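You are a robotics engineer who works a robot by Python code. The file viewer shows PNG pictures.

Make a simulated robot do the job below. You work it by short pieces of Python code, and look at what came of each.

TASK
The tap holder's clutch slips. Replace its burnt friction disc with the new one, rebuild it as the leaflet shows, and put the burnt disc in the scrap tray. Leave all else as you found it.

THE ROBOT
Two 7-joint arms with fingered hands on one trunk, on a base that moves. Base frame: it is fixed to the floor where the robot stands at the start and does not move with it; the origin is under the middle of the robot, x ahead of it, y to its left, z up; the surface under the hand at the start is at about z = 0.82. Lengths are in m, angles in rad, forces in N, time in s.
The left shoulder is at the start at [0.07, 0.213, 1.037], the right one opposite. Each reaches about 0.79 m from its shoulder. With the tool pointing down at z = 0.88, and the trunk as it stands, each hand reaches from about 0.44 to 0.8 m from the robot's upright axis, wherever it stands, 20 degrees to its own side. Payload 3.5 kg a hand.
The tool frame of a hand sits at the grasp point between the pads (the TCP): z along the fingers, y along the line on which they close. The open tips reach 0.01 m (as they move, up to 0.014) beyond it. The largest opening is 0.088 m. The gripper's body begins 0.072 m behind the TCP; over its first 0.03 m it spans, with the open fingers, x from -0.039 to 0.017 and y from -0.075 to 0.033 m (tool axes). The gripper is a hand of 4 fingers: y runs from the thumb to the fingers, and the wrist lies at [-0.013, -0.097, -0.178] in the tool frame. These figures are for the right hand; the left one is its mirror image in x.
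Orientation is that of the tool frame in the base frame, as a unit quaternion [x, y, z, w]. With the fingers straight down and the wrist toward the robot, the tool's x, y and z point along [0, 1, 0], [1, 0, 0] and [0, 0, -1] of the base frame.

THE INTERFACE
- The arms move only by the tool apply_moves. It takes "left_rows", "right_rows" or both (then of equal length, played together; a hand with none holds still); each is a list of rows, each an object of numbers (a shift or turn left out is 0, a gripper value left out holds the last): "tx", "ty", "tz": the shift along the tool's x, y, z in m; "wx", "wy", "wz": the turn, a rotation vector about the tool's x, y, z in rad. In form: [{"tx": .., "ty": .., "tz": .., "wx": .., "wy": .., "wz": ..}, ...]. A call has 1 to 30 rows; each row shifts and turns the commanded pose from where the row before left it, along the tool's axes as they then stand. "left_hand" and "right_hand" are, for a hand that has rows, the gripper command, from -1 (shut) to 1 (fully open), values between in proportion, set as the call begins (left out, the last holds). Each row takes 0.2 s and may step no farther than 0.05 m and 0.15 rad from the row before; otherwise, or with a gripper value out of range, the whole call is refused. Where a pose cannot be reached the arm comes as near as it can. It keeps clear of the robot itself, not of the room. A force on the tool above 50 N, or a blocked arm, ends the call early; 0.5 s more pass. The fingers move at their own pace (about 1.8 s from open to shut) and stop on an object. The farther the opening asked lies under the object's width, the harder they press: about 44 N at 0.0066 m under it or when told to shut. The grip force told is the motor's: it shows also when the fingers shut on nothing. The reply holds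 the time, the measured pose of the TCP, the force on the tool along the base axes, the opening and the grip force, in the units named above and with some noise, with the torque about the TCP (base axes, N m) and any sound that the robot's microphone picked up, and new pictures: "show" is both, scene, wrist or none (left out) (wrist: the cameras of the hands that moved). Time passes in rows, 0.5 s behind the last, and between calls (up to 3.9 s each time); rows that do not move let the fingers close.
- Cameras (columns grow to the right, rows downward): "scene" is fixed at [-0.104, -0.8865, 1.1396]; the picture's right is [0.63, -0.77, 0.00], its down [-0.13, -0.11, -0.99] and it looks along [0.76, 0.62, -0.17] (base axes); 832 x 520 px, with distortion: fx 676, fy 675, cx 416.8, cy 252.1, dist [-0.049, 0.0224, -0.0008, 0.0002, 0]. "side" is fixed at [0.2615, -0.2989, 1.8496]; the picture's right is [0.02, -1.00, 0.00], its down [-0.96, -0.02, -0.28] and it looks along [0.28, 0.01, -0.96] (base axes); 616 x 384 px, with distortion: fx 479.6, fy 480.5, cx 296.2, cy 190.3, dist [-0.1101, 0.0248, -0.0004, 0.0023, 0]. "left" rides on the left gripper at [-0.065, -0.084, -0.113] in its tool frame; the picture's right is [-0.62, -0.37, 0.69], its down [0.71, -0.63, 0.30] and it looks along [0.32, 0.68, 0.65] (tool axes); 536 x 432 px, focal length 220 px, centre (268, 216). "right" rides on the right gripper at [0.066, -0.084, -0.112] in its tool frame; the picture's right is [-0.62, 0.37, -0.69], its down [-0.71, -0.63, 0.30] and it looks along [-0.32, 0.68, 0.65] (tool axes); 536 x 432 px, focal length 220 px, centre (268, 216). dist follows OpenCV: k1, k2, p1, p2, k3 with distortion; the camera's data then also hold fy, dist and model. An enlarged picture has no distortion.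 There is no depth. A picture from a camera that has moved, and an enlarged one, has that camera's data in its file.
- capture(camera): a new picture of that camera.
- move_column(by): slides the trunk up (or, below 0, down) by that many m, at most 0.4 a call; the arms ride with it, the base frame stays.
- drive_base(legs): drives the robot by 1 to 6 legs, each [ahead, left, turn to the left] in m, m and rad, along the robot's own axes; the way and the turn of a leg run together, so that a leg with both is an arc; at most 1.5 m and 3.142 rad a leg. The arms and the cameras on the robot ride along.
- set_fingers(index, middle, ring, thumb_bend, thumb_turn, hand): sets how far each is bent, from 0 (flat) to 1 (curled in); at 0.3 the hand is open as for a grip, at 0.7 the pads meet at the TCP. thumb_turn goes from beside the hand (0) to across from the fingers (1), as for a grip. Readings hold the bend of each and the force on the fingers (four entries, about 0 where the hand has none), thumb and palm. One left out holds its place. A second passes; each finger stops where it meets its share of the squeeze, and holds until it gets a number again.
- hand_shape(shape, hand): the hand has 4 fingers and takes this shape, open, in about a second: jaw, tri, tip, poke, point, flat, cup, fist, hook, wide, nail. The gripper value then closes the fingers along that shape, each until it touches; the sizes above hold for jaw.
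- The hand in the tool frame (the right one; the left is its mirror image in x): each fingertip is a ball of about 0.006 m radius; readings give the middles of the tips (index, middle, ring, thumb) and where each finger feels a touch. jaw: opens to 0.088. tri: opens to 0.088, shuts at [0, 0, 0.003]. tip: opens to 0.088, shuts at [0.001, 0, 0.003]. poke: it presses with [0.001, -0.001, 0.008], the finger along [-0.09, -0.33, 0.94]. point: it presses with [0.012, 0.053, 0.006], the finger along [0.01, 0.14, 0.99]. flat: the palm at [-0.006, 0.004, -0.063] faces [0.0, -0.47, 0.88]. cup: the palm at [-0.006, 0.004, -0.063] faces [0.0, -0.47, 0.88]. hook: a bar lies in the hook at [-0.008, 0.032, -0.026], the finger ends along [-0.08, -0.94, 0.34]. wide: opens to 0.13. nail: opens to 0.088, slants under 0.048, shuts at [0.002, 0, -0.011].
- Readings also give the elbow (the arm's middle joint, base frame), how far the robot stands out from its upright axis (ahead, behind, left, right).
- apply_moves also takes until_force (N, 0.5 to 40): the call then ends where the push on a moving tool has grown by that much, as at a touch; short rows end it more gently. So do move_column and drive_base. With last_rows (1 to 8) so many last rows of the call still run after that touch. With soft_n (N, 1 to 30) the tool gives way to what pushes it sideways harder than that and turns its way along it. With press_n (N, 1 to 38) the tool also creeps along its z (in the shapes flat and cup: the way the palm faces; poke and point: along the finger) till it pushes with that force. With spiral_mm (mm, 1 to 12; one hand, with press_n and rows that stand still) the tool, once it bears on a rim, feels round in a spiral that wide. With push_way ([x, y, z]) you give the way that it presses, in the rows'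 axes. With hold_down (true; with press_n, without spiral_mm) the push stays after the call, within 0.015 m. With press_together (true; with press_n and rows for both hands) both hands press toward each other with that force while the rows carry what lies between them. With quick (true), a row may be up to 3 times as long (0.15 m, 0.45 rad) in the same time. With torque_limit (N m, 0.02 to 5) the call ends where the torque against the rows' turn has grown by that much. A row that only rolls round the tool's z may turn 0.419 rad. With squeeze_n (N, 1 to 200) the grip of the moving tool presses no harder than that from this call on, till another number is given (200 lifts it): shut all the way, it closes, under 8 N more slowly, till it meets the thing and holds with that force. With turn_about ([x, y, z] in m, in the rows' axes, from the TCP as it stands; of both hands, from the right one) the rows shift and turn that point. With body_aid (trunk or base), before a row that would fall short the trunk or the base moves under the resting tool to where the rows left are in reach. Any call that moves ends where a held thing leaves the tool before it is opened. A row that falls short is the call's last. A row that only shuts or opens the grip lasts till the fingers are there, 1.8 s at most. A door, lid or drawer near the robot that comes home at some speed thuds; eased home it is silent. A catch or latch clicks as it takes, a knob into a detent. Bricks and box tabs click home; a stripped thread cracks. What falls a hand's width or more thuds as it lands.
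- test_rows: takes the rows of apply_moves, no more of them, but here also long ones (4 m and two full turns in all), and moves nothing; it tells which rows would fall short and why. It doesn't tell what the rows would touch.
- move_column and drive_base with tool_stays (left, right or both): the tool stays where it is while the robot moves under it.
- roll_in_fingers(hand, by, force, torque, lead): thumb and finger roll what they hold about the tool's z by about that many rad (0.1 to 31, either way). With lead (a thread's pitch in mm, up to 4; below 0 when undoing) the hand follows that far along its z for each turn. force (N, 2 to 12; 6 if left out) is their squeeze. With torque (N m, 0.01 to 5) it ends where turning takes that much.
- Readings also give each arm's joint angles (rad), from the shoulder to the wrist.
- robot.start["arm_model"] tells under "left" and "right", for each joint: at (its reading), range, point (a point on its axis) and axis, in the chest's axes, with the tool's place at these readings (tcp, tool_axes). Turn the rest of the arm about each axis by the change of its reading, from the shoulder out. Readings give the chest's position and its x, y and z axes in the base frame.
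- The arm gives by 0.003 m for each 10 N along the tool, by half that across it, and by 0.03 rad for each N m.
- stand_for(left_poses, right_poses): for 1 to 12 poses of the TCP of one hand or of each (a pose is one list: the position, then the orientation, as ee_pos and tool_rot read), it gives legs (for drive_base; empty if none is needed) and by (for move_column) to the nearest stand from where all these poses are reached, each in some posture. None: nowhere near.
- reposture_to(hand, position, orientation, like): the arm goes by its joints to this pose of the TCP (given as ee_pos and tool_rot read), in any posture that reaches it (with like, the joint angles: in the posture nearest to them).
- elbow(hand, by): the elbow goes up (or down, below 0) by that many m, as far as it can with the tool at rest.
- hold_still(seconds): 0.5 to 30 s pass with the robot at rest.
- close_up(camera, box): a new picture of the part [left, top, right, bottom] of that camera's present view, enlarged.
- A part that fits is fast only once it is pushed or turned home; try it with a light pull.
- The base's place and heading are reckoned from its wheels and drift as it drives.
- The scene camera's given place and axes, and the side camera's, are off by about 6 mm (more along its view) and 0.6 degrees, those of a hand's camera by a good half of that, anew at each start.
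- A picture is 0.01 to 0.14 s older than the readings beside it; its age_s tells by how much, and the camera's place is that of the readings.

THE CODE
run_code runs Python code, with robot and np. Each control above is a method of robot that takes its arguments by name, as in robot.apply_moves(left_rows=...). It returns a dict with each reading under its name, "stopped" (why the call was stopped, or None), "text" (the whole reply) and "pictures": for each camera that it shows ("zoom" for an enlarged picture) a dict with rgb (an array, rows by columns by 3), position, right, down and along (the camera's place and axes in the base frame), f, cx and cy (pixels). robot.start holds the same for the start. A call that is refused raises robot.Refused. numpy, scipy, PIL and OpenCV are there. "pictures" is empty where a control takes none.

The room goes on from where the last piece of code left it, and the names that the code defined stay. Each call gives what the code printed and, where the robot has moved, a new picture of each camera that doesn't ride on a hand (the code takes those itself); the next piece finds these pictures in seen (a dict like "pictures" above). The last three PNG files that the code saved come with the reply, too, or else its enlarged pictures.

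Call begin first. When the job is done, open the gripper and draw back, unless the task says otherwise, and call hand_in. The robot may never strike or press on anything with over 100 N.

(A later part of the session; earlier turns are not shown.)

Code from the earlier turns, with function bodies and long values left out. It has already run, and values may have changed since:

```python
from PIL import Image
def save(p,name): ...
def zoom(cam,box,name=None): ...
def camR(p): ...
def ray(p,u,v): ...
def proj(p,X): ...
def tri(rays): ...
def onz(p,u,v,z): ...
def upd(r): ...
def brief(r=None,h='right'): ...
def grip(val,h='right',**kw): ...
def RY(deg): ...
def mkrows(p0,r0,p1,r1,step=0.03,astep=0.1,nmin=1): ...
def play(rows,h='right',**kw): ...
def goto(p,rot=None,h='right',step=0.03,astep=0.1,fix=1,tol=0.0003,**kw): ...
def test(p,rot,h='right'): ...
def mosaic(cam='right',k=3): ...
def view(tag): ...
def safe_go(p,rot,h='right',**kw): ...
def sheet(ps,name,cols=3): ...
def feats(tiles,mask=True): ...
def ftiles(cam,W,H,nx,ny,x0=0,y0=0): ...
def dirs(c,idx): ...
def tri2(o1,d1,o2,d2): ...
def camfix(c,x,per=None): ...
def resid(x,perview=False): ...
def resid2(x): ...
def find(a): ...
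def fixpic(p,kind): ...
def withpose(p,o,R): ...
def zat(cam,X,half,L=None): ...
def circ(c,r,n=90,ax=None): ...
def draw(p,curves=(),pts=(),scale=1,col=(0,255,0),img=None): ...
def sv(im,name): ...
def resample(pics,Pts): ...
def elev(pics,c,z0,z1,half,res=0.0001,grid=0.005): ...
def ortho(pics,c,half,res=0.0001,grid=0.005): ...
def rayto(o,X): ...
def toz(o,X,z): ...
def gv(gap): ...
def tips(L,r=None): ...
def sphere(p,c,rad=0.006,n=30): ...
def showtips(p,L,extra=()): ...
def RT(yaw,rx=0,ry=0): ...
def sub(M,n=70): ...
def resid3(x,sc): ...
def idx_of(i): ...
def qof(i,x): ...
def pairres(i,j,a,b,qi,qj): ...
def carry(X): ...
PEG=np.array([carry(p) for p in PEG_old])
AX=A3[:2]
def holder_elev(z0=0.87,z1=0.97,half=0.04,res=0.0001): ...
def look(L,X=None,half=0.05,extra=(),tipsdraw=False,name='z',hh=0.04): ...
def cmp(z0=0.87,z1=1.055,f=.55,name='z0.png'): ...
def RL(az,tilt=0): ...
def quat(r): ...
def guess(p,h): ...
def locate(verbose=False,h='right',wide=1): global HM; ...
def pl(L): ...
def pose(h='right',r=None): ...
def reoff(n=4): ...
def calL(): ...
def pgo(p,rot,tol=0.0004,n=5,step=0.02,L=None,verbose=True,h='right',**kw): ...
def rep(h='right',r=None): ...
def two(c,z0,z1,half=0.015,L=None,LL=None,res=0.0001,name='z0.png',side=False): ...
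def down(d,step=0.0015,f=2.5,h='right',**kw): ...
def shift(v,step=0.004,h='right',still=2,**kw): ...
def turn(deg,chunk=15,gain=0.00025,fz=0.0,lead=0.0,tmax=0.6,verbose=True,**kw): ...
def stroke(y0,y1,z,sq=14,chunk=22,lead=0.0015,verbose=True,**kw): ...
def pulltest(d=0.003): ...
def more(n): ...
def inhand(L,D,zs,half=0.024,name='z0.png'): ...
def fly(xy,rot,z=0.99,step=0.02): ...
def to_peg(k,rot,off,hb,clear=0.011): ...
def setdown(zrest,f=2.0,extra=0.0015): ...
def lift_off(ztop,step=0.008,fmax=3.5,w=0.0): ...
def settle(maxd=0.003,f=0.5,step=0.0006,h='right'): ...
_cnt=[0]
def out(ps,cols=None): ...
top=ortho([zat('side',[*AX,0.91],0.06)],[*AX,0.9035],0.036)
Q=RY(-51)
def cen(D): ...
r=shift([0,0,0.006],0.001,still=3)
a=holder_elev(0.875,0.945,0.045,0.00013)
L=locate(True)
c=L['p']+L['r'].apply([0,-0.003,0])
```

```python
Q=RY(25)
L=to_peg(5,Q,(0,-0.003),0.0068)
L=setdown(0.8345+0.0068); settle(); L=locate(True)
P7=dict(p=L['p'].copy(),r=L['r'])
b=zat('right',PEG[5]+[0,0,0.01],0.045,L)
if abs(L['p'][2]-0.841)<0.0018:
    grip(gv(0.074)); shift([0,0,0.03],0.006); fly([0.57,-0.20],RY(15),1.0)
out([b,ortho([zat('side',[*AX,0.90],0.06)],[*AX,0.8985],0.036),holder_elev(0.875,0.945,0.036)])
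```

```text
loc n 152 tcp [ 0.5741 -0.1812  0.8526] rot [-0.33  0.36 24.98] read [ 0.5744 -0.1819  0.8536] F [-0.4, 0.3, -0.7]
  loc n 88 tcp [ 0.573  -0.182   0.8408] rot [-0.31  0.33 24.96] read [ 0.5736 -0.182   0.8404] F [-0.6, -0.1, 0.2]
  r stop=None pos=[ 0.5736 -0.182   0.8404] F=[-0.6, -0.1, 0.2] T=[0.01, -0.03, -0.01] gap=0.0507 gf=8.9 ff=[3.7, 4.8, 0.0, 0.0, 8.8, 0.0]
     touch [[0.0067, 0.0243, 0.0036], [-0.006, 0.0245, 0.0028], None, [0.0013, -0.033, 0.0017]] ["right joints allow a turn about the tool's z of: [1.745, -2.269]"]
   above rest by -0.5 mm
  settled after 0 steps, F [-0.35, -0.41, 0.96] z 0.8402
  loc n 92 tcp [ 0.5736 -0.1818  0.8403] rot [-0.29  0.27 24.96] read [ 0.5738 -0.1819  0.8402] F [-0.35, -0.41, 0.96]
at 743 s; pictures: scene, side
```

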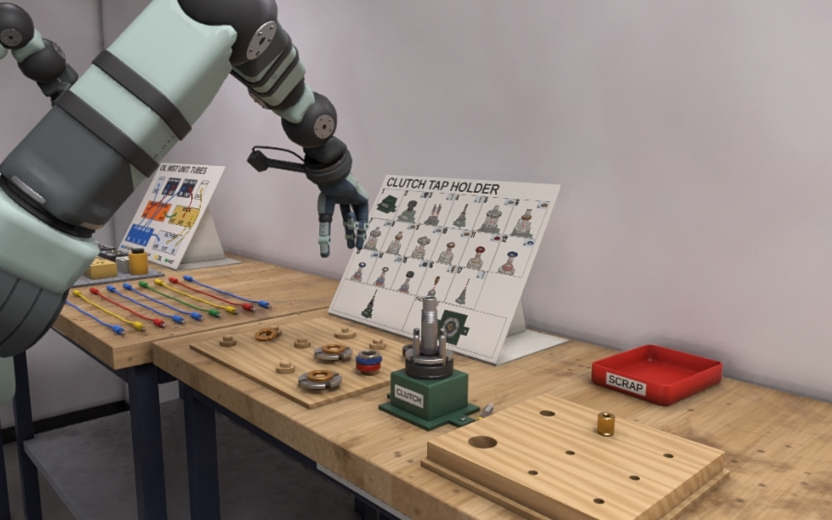

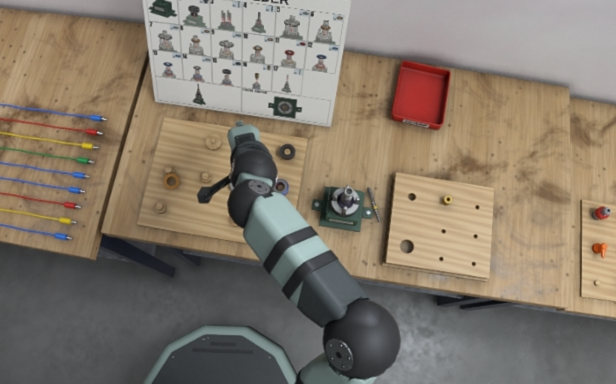

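View /workdir/runs/start0/p8.png

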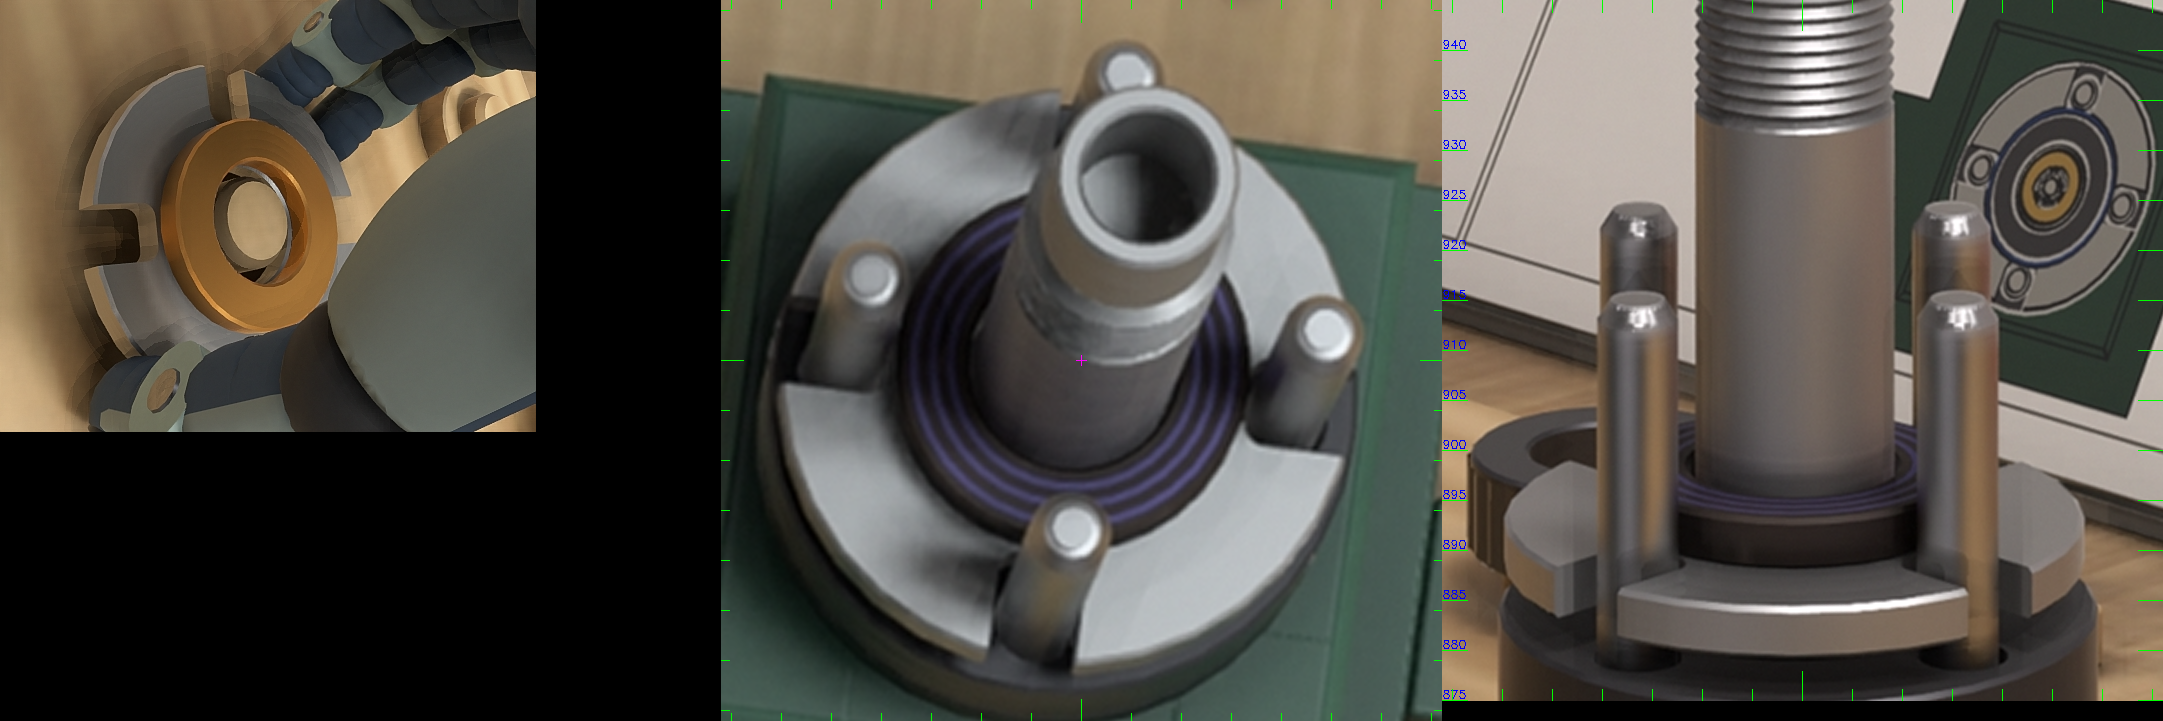

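```python
def out(ps,cols=None):
    _cnt[0]+=1; n=f'p{_cnt[0]}.png'; sheet(ps,n,cols or len(ps)); im=Image.open(n)
    if max(im.size)>1900:
        f=1900/max(im.size); im.resize((int(im.size[0]*f),int(im.size[1]*f)),Image.LANCZOS).save(n)
Q=RY(-53)
fly([0.54,-0.40],Q,1.02)
upd(robot.hand_shape(shape='tip',hand='right')); r=grip(gv(0.046),squeeze_n=6); print(r['right_bend'],r['right_fingertips'])
ims=[]
L=locate()
r=upd(robot.set_fingers(middle=0.2,ring=0.2,hand='right')); print(r['right_bend'],r['right_fingertips'],r['right_finger_gap']); ims.append(zat('scene',L['p']+[0,0,0.025],0.09))
for b in (0.5,0.54,0.58):
    r=upd(robot.set_fingers(index=b,thumb_bend=b,hand='right')); print(b,r['right_bend'],r['right_fingertips'],r['right_finger_gap'])
    if b==0.54: ims.append(zat('scene',L['p']+[0,0,0.025],0.09)); ims.append(zat('right',L['p']+[0,0,0.01],0.06,L)); ims.append(elev([zat('scene',L['p'],0.05)],L['p'],L['p'][2]-0.015,L['p'][2]+0.03,0.04))
out(ims,2); print(L['p'])
```

```text
[0.49, 0.93, 0.95, 0.49, 1.0] [[-0.0008, 0.0289, 0.0034], [-0.0074, -0.0032, -0.0401], [-0.0217, -0.007, -0.0464], [-0.0002, -0.0299, 0.0022]]
[0.48, 0.88, 0.9, 0.49, 1.0] [[-0.0006, 0.0298, 0.0035], [-0.0075, -0.0013, -0.0335], [-0.023, -0.0044, -0.0388], [-0.0002, -0.0299, 0.0022]] 0.0446
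0.5 [0.5, 0.82, 0.84, 0.5, 1.0] [[0.005, 0.0278, 0.0034], [-0.0074, 0.0031, -0.0264], [-0.0228, -0.0011, -0.0303], [-0.0001, -0.0282, 0.0022]] 0.0427
0.54 [0.54, 0.75, 0.78, 0.53, 1.0] [[0.0053, 0.0236, 0.0028], [-0.0073, 0.0112, -0.0182], [-0.0221, 0.0054, -0.0227], [0.0, -0.0241, 0.0024]] 0.033
0.58 [0.57, 0.65, 0.72, 0.56, 1.0] [[0.0047, 0.0204, 0.0023], [-0.0079, 0.0216, -0.0111], [-0.0232, 0.015, -0.0168], [0.0012, -0.0205, 0.0021]] 0.0265
[ 0.5408 -0.3977  1.019 ]
at 754 s; pictures: scene, side, p9.png
```

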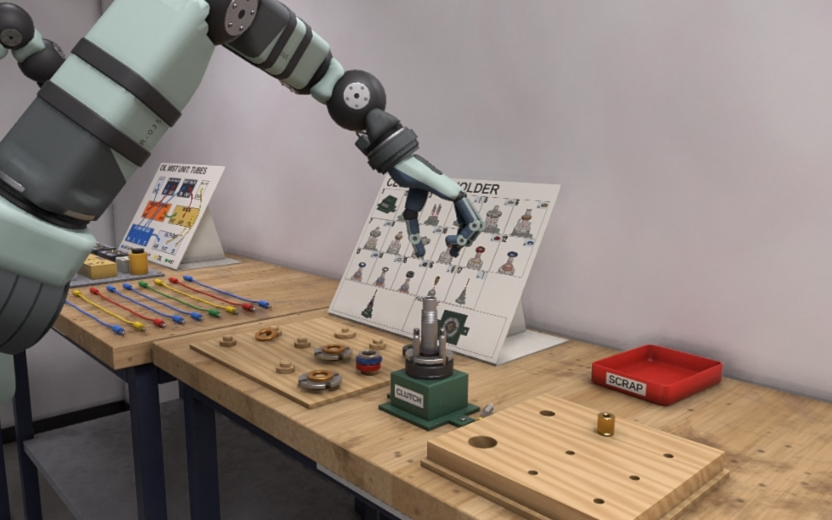

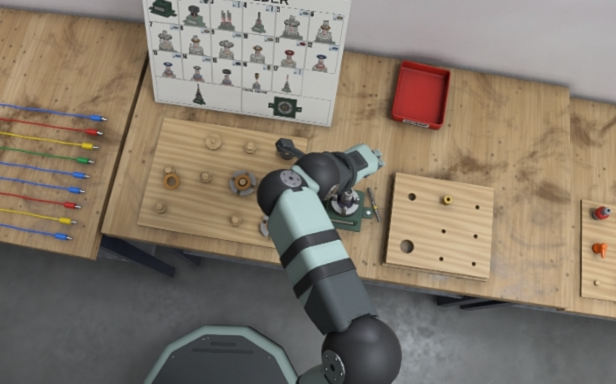

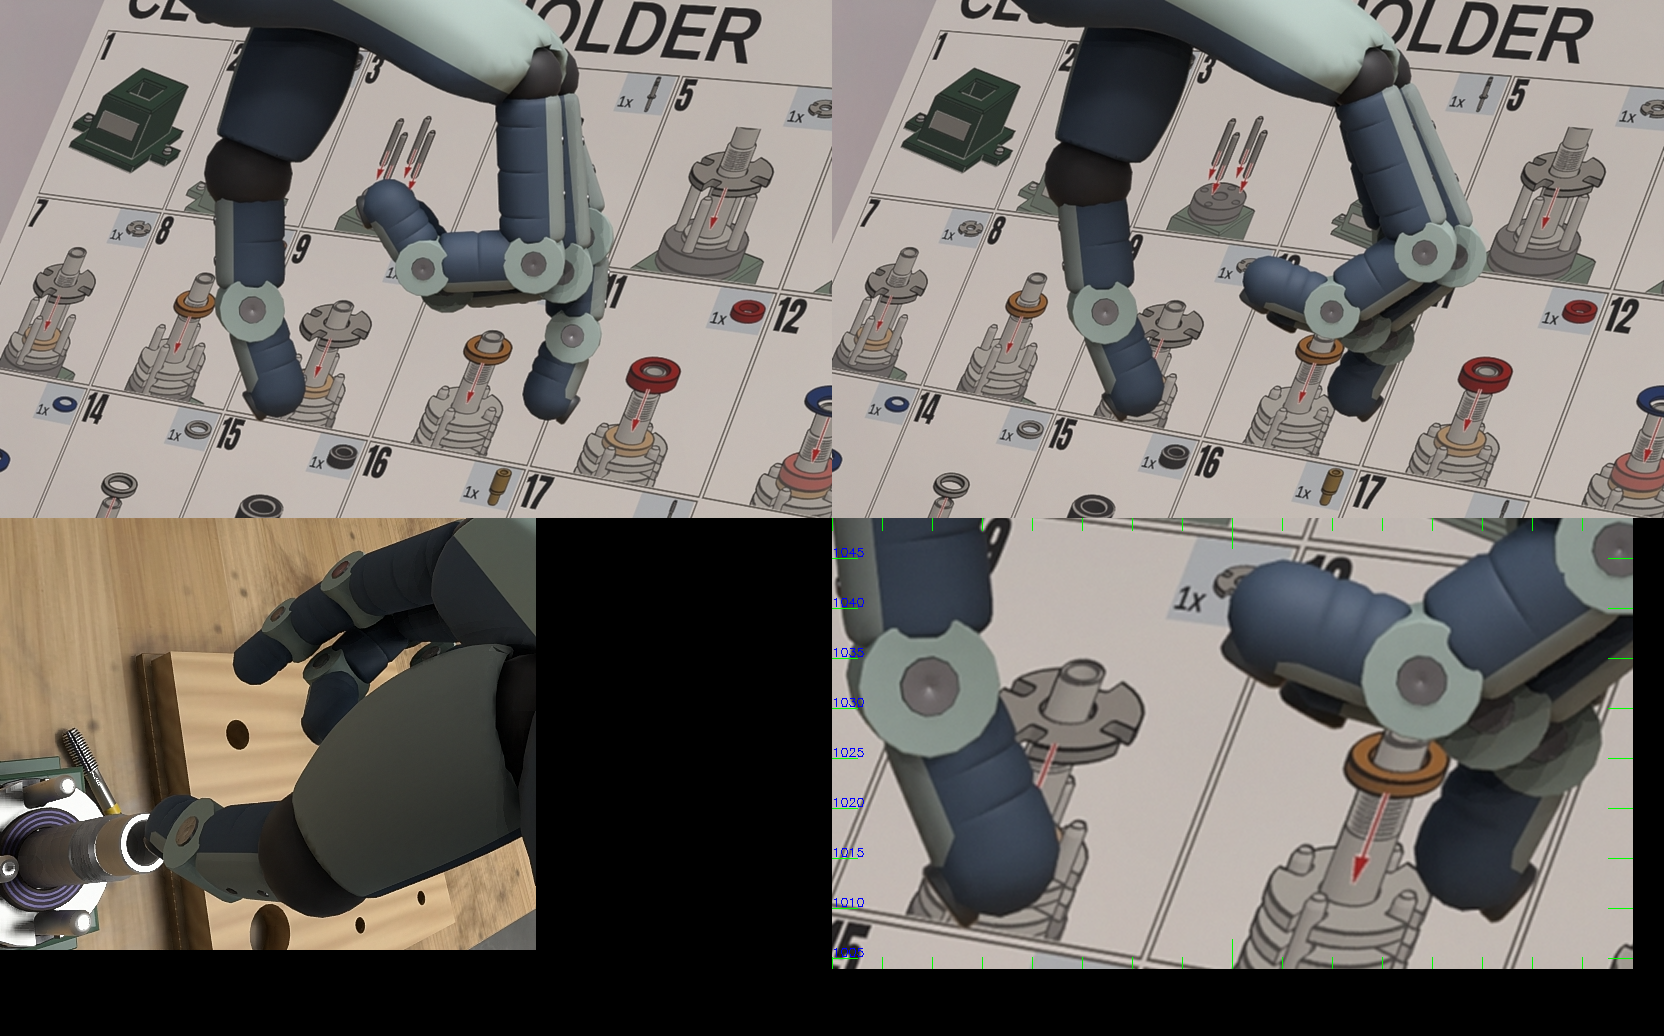

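```python
upd(robot.hand_shape(shape='jaw',hand='right')); grip(1,squeeze_n=30)
r=upd(robot.set_fingers(middle=0.17,ring=0.17,index=0.55,thumb_bend=0.55,hand='right')); r=upd(robot.hold_still(seconds=1)); print(r['right_bend'],r['right_fingertips'])
L=locate(True)
ims=[zat('scene',L['p']+[0,0,0.025],0.09),elev([zat('scene',L['p'],0.05)],L['p'],L['p'][2]-0.015,L['p'][2]+0.03,0.04)]
b=zat('right',L['p'],0.04,L); ims.append(ortho([b],L['p']-[0,0,0.0035],0.032))
r=upd(robot.set_fingers(index=0.49,thumb_bend=0.49,hand='right')); print(r['right_bend'],r['right_fingertips'])
ims.append(elev([zat('scene',L['p'],0.05)],L['p'],L['p'][2]-0.015,L['p'][2]+0.03,0.04))
out(ims,2)
```

```text
[0.55, 0.17, 0.17, 0.57, 0.97] [[0.0046, 0.0218, 0.0038], [-0.0087, 0.0677, -0.0011], [-0.0252, 0.0646, -0.006], [0.0036, -0.0244, 0.0031]]
  loc n 639 tcp [ 0.5408 -0.3977  1.0191] rot [  0.15  -0.02 -53.1 ] read [ 0.541  -0.3987  1.02  ] F [-0.02, 0.04, -0.25]
[0.49, 0.17, 0.17, 0.6, 0.97] [[0.0053, 0.0294, 0.004], [-0.0087, 0.0677, -0.0011], [-0.0252, 0.0646, -0.006], [0.0028, -0.03, 0.003]]
at 759 s; pictures: scene, side, p10.png
```

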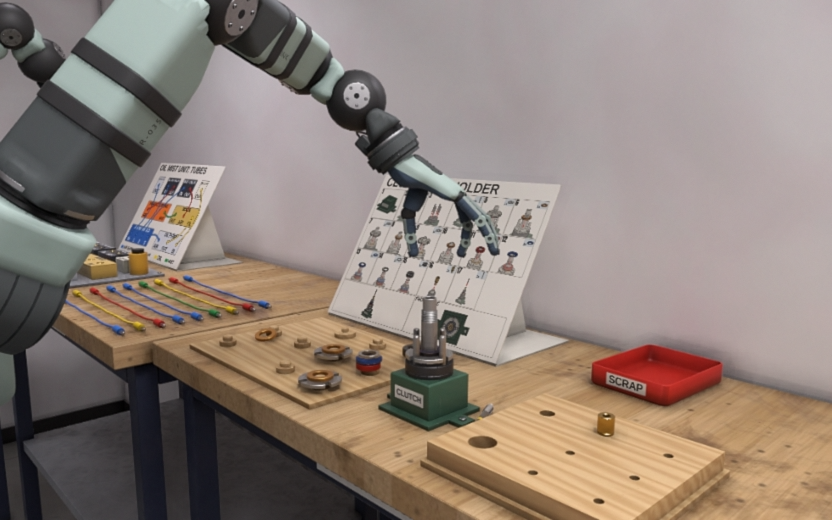

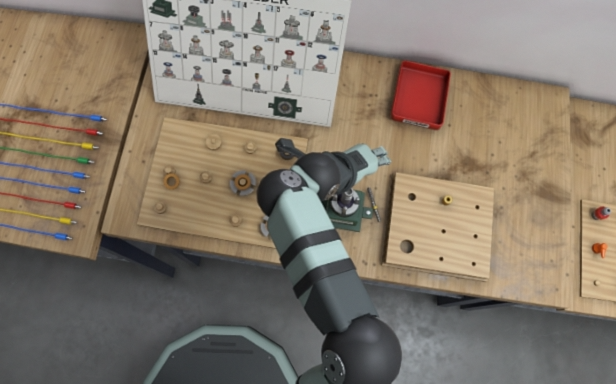

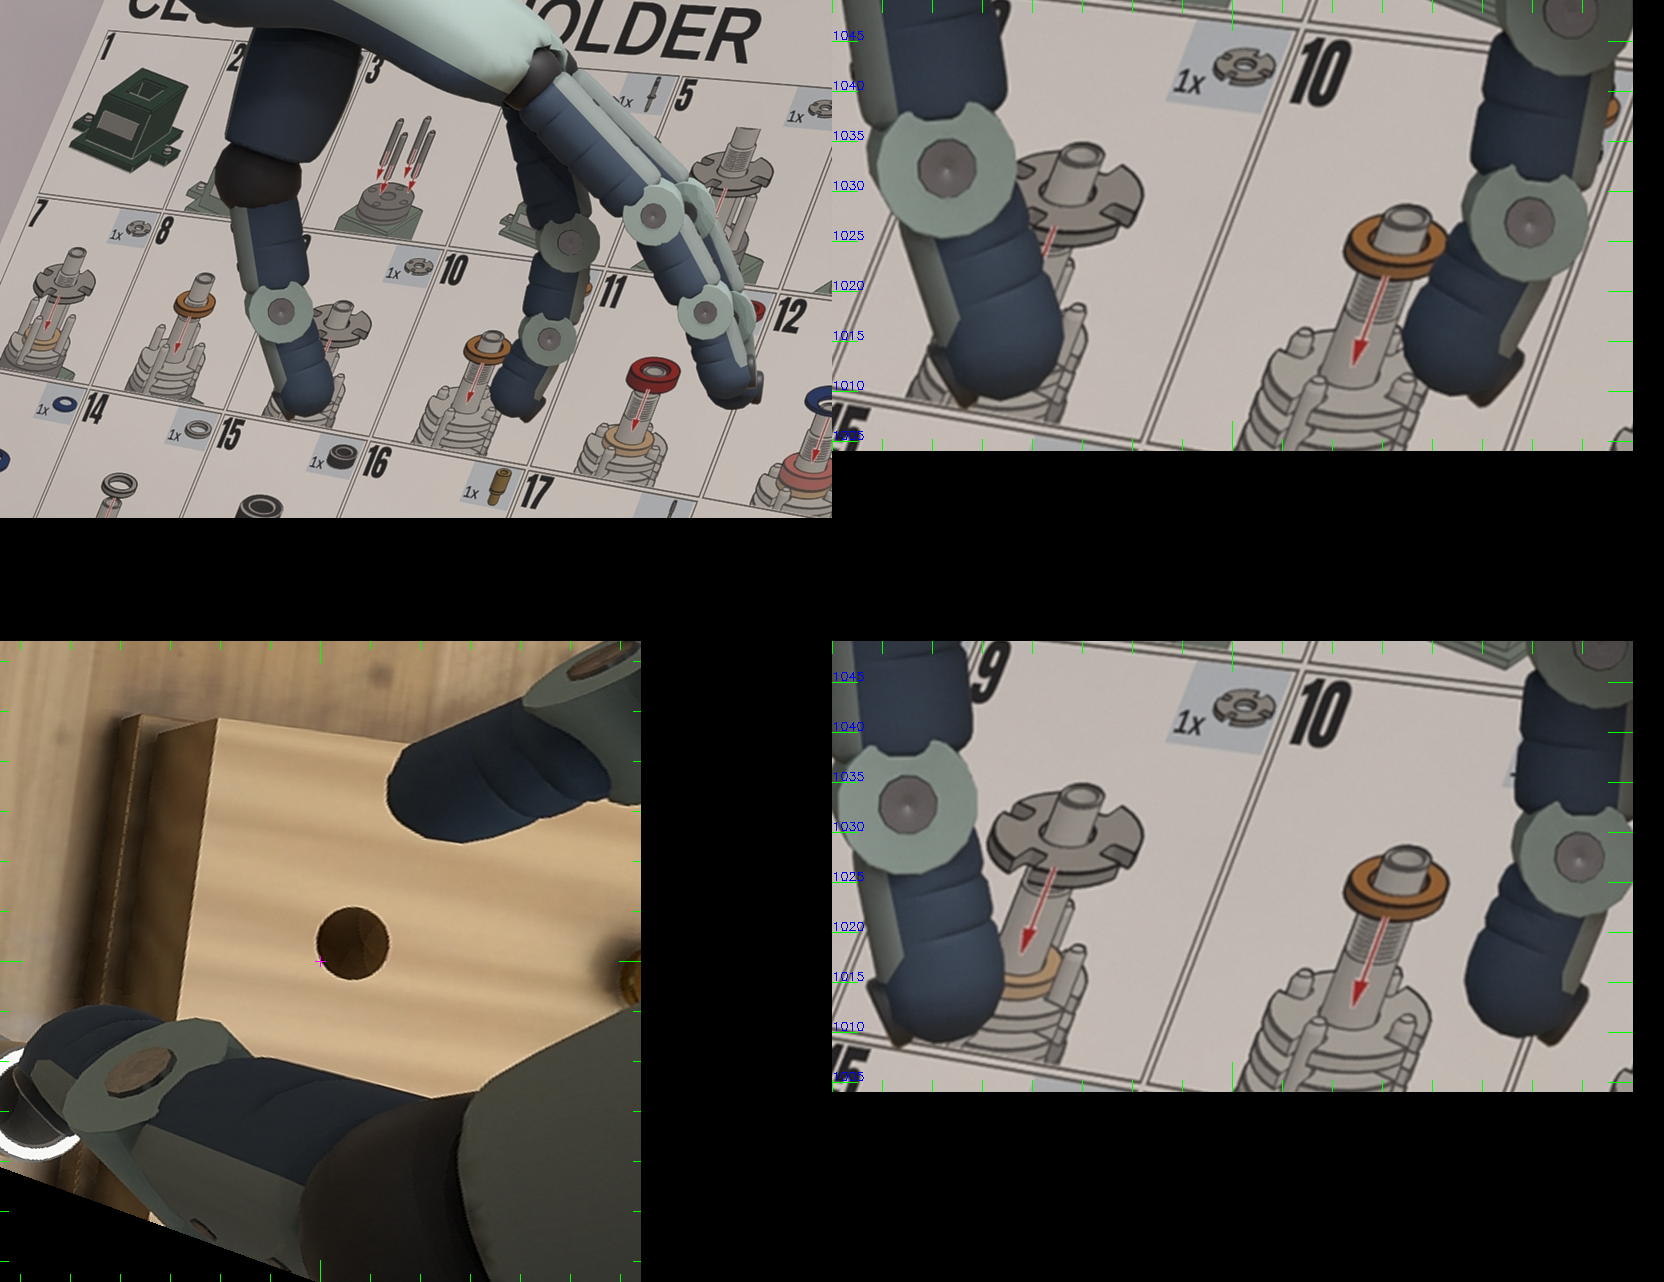

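```python
r=upd(robot.set_fingers(index=0.525,thumb_bend=0.525,hand='right')); print(r['right_fingertips'])
AX2=AX+[-0.0008,0.0005]; OP=np.array([0.004,0,0]); Q=RY(-54.5)
L=pgo(np.r_[AX2,0.985]-Q.apply(OP),Q,tol=0.001)
L=pgo(np.r_[AX2,0.935]-Q.apply(OP),Q,L=L,tol=0.0006,until_force=2.5,step=0.01)
L=pgo(np.r_[AX2,0.912]-Q.apply(OP),Q,L=L,tol=0.0003,until_force=2.5,step=0.004); rep()
out([holder_elev(0.88,0.985,0.045,0.00012),ortho([zat('right',[*AX2,0.90],0.04,L)],[*AX2,0.8985],0.036)])
```

```text
[[0.0053, 0.0258, 0.0038], [-0.0087, 0.0677, -0.0011], [-0.0252, 0.0646, -0.006], [0.004, -0.0273, 0.0025]]
  loc n 654 tcp [ 0.5165 -0.405   0.9849] rot [ -0.13   0.05 -54.41] read [ 0.5162 -0.4053  0.9848] F [0.3, -0.1, -0.4]
  loc n 611 tcp [ 0.5163 -0.4041  0.9341] rot [  0.15  -0.14 -54.24] read [ 0.5157 -0.4046  0.9333] F [-0.3, 0.4, 0.6]
  loc n 494 tcp [ 0.5167 -0.4048  0.9118] rot [ -0.07  -0.08 -54.61] read [ 0.5159 -0.4046  0.9121] F [-0.2, 0.5, 0.7]
  r stop=None pos=[ 0.5159 -0.4046  0.9121] F=[-0.2, 0.5, 0.7] T=[0.0, 0.02, 0.0] gap=0.0378 gf=0.1 ff=[0.0, 0.1, 0.0, 0.1, 0.1, 0.0]
     touch None ["right joints allow a turn about the tool's z of: [3.491, -4.887]"]
at 771 s; pictures: scene, side, p11.png
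```

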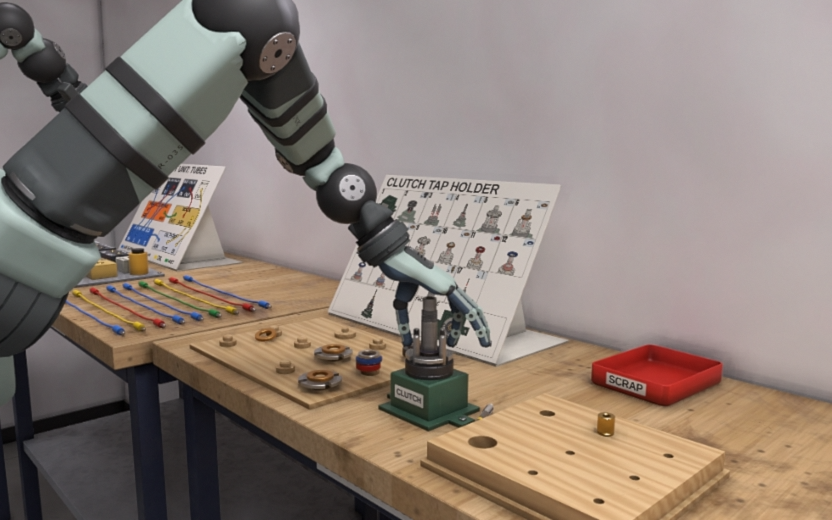

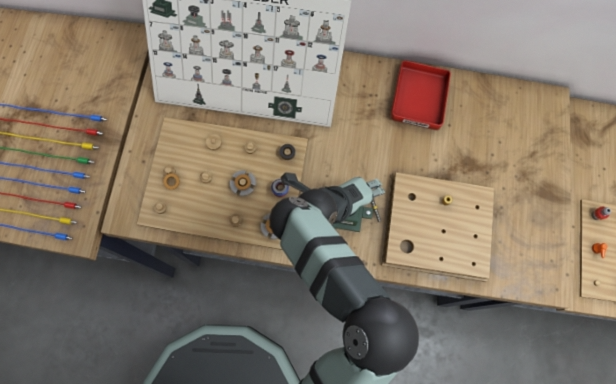

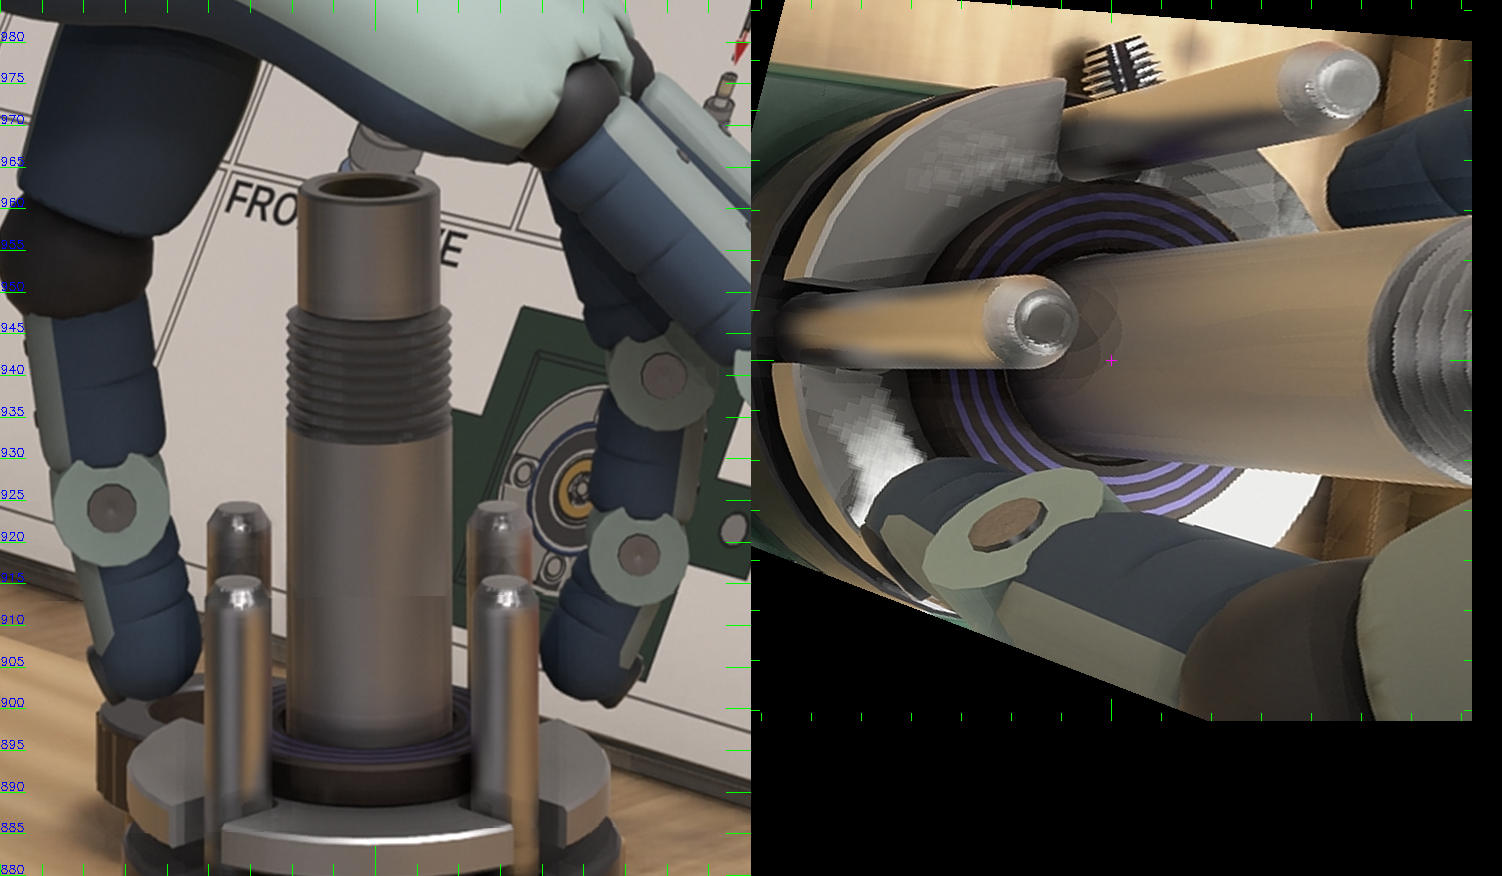

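```python
r=upd(robot.set_fingers(index=0.538,thumb_bend=0.54,hand='right')); print(r['right_fingertips'])
L=pgo(np.r_[AX2,0.9052]-Q.apply(OP),Q,tol=0.0003,until_force=2.5,step=0.002); rep()
a=holder_elev(0.88,0.93,0.04)
r=play([{}]*2,squeeze_n=5)
settle(0.003,f=1.8,step=0.0005); rep(); L=locate(True)
b=holder_elev(0.88,0.93,0.04)
out([a,b],2)
```

```text
[[0.0049, 0.025, 0.0042], [-0.0087, 0.0677, -0.0011], [-0.0252, 0.0646, -0.006], [0.0044, -0.025, 0.0029]]
  loc n 500 tcp [ 0.5165 -0.4038  0.905 ] rot [  0.06   0.07 -54.79] read [ 0.5152 -0.4045  0.9065] F [0.5, 0.6, 0.2]
  r stop=None pos=[ 0.5152 -0.4045  0.9065] F=[0.5, 0.6, 0.2] T=[0.01, 0.01, 0.0] gap=0.0346 gf=0.1 ff=[0.0, 0.0, 0.0, 0.1, 0.0, 0.0]
     touch None ["right joints allow a turn about the tool's z of: [3.491, -4.887]"]
  settled after 2 steps, F [0.02, -0.06, 2.82] z 0.9052
  r stop=None pos=[ 0.5146 -0.4055  0.9052] F=[0.02, -0.06, 2.82] T=[0.0, 0.05, 0.01] gap=0.0353 gf=1.3 ff=[1.8, 0.1, 0.1, 0.1, 1.7, 0.0]
     touch [[0.01, 0.0258, 0.0094], None, None, [0.0039, -0.0295, 0.01]] ["right joints allow a turn about the tool's z of: [3.491, -4.887]"]
  loc n 500 tcp [ 0.5161 -0.4047  0.9044] rot [  0.13  -0.04 -54.77] read [ 0.5146 -0.4055  0.9052] F [0.02, -0.06, 2.82]
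at 781 s; pictures: scene, side, p12.png
```

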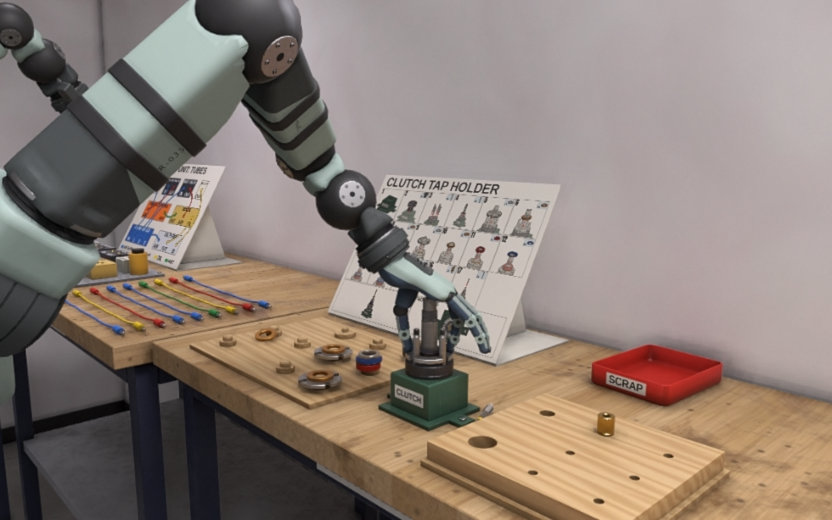

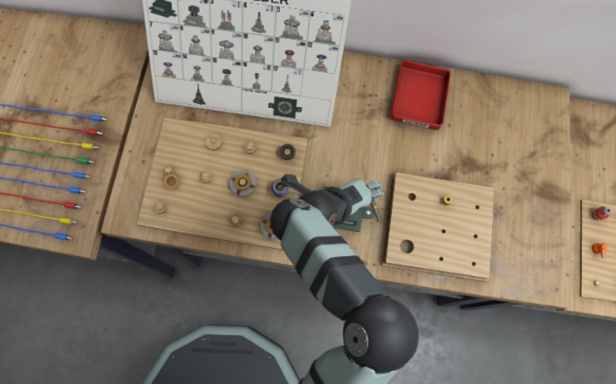

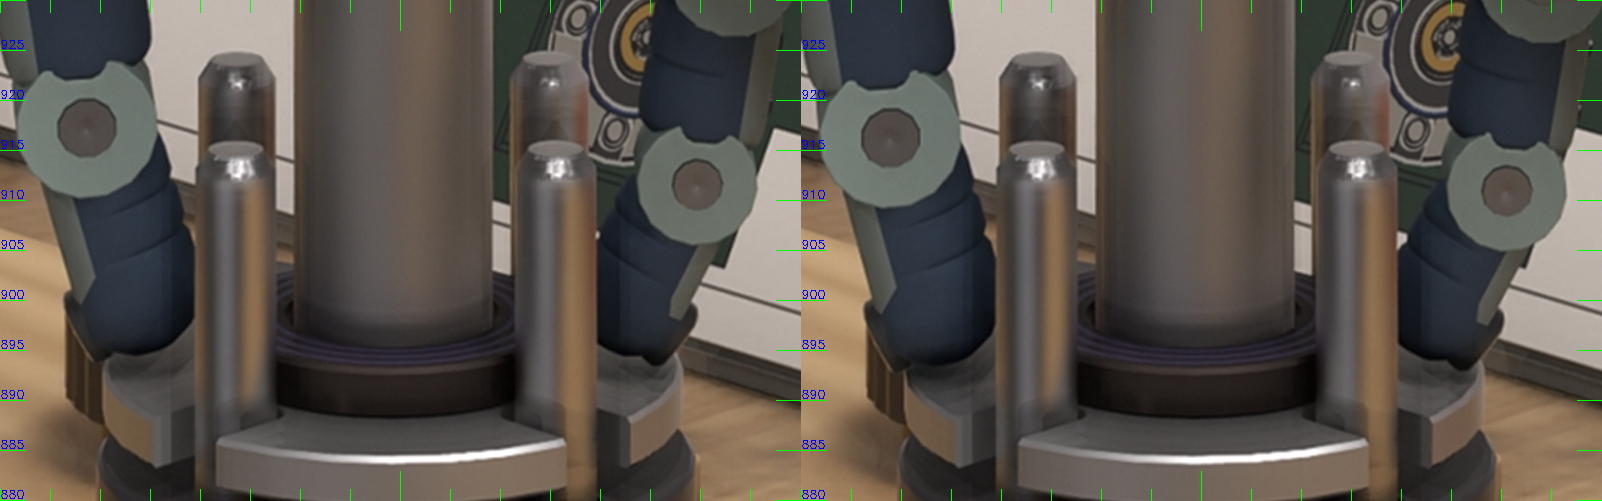

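```python
shift([0,0,0.0009]); rep()
r=upd(robot.set_fingers(index=0.62,thumb_bend=0.62,hand='right')); r=upd(robot.hold_still(seconds=1.5)); rep(); print(r['right_fingertips'],r['right_bend'])
a=holder_elev(0.88,0.93,0.04)
settle(0.0015,f=2.0,step=0.0005); rep()
b=holder_elev(0.88,0.93,0.04)
r=shift([0,0,0.005],0.001,still=4); rep()
c=holder_elev(0.88,0.93,0.04); L=locate(True)
out([a,b,c,zat('right',[*AX2,0.90],0.035,L)],2)
```

```text
r stop=None pos=[ 0.5148 -0.4056  0.9053] F=[-0.83, 0.31, 1.97] T=[-0.02, -0.03, -0.01] gap=0.0355 gf=1.3 ff=[1.5, 0.0, 0.0, 0.0, 0.0, 0.0]
     touch [[0.0086, 0.0257, 0.0104], None, None, None] ["right joints allow a turn about the tool's z of: [3.491, -4.887]"]
  r stop=None pos=[ 0.5148 -0.4051  0.9057] F=[-0.18, 0.37, 1.88] T=[0.03, 0.0, 0.04] gap=0.0307 gf=0.1 ff=[0.1, 0.0, 0.0, 0.0, 1.8, 0.1]
     touch [None, None, None, [0.0062, -0.0257, 0.0105]] []
[[0.0057, 0.0227, 0.0041], [-0.0087, 0.0677, -0.0011], [-0.0252, 0.0646, -0.006], [0.0034, -0.0224, 0.0034]] [0.55, 0.17, 0.17, 0.58, 0.97]
  settled after 1 steps, F [-0.45, 0.38, 2.03] z 0.9057
  r stop=None pos=[ 0.5148 -0.4051  0.9057] F=[-0.45, 0.38, 2.03] T=[0.06, 0.0, 0.0] gap=0.0307 gf=0.5 ff=[0.2, 0.0, 0.1, 0.0, 1.8, 0.1]
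     touch [None, None, None, [0.0056, -0.0251, 0.0101]] ["right joints allow a turn about the tool's z of: [3.491, -4.887]"]
  r stop=None pos=[ 0.5159 -0.4041  0.911 ] F=[0.12, -0.28, 0.09] T=[0.02, -0.01, 0.0] gap=0.0271 gf=0.1 ff=[0.1, 0.1, 0.0, 0.0, 0.0, 0.1]
     touch None ["right joints allow a turn about the tool's z of: [3.491, -4.887]"]
  loc n 494 tcp [ 0.5166 -0.4043  0.9097] rot [  0.07   0.05 -54.75] read [ 0.5159 -0.4041  0.911 ] F [0.12, -0.28, 0.09]
at 789 s; pictures: scene, side, p13.png
```

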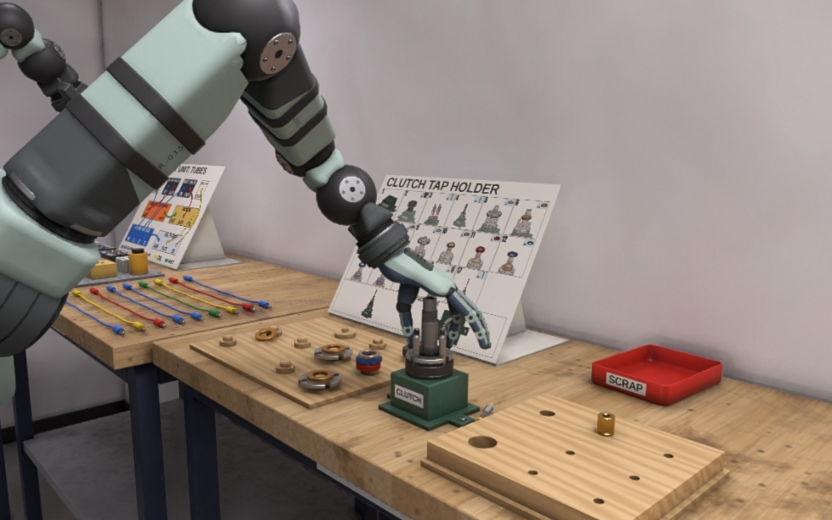

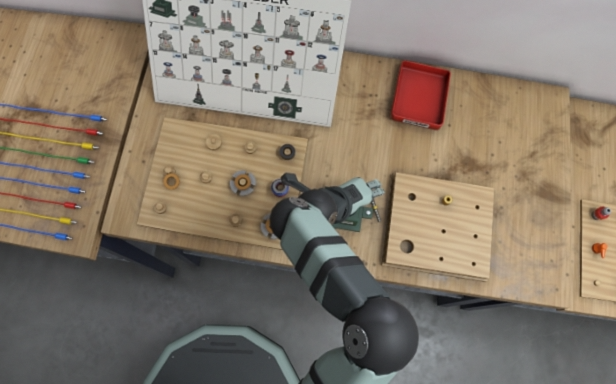

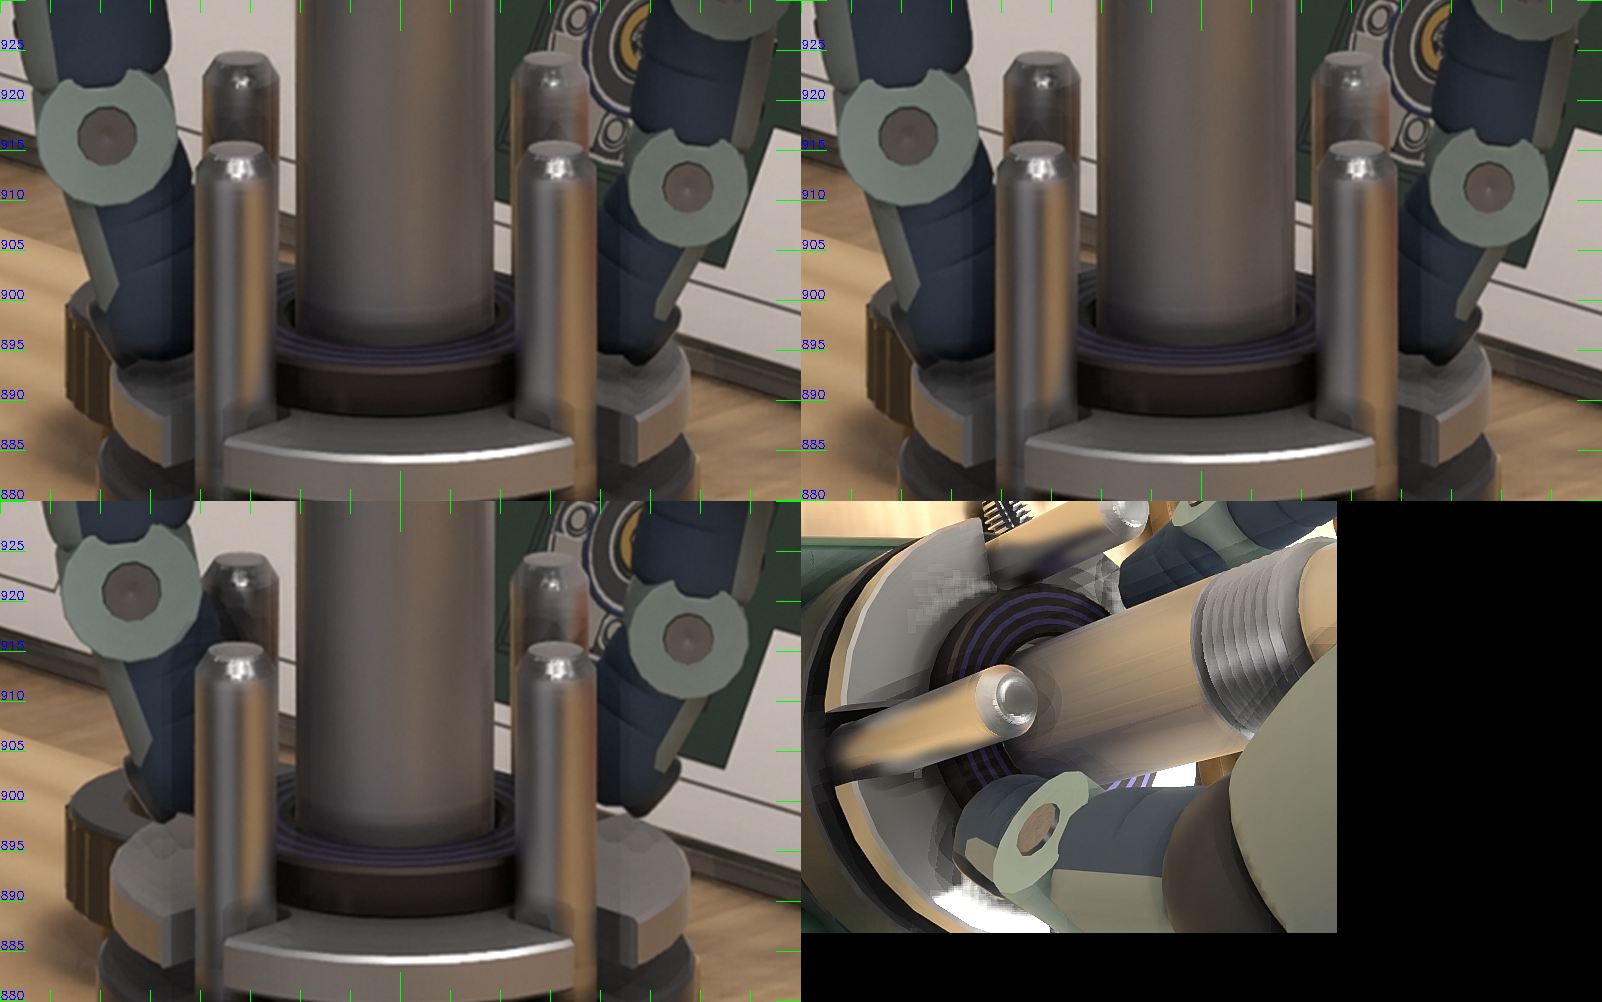

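```python
play([{}]*2,squeeze_n=14)
r=upd(robot.set_fingers(index=0.535,thumb_bend=0.54,hand='right')); print(r['right_fingertips'])
AX2=AX+[-0.0006,0.0003]
L=pgo(np.r_[AX2,0.9050]-Q.apply(OP),Q,tol=0.0003,step=0.002); rep()
r=upd(robot.set_fingers(index=0.63,thumb_bend=0.63,hand='right')); rep(); r=upd(robot.hold_still(seconds=1.5)); rep(); print(r['right_fingertips'],r['right_bend'])
a=holder_elev(0.88,0.93,0.04); L=locate(True)
out([a,zat('right',[*AX2,0.90],0.035,L)],2)
```

```text
[[0.0056, 0.0239, 0.0029], [-0.0087, 0.0677, -0.0011], [-0.0252, 0.0646, -0.006], [0.0043, -0.0255, 0.0012]]
  loc n 423 tcp [ 0.5168 -0.4048  0.9049] rot [  0.02   0.06 -54.77] read [ 0.5159 -0.4047  0.9054] F [-0.7, -0.2, -0.1]
  r stop=None pos=[ 0.5159 -0.4047  0.9054] F=[-0.7, -0.2, -0.1] T=[0.02, 0.02, 0.0] gap=0.0349 gf=0.1 ff=[0.0, 0.1, 0.0, 0.1, 0.1, 0.0]
     touch None ["right joints allow a turn about the tool's z of: [3.491, -4.887]"]
  r stop=None pos=[ 0.5164 -0.4034  0.9077] F=[-1.43, 1.22, 3.36] T=[-0.1, -0.07, -0.01] gap=0.0167 gf=6.2 ff=[6.7, 0.0, 0.0, 0.0, 5.0, 0.1]
     touch [[0.0059, 0.0191, 0.0078], None, None, [0.0051, -0.0128, 0.0078]] []
  r stop=None pos=[ 0.5167 -0.4039  0.9076] F=[-1.65, 2.31, 5.39] T=[-0.09, -0.09, 0.02] gap=0.0168 gf=5.4 ff=[6.7, 0.0, 0.0, 0.0, 4.9, 0.1]
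     touch [[0.0061, 0.0188, 0.0091], None, None, [0.005, -0.0129, 0.0077]] []
[[0.0065, 0.0195, 0.0037], [-0.0087, 0.0677, -0.0011], [-0.0252, 0.0646, -0.006], [0.0049, -0.0126, 0.0017]] [0.58, 0.17, 0.17, 0.61, 0.98]
  loc n 505 tcp [ 0.5167 -0.4035  0.9078] rot [  0.15  -0.28 -54.69] read [ 0.5167 -0.4039  0.9076] F [-1.65, 2.31, 5.39]
at 795 s; pictures: scene, side, p14.png
```

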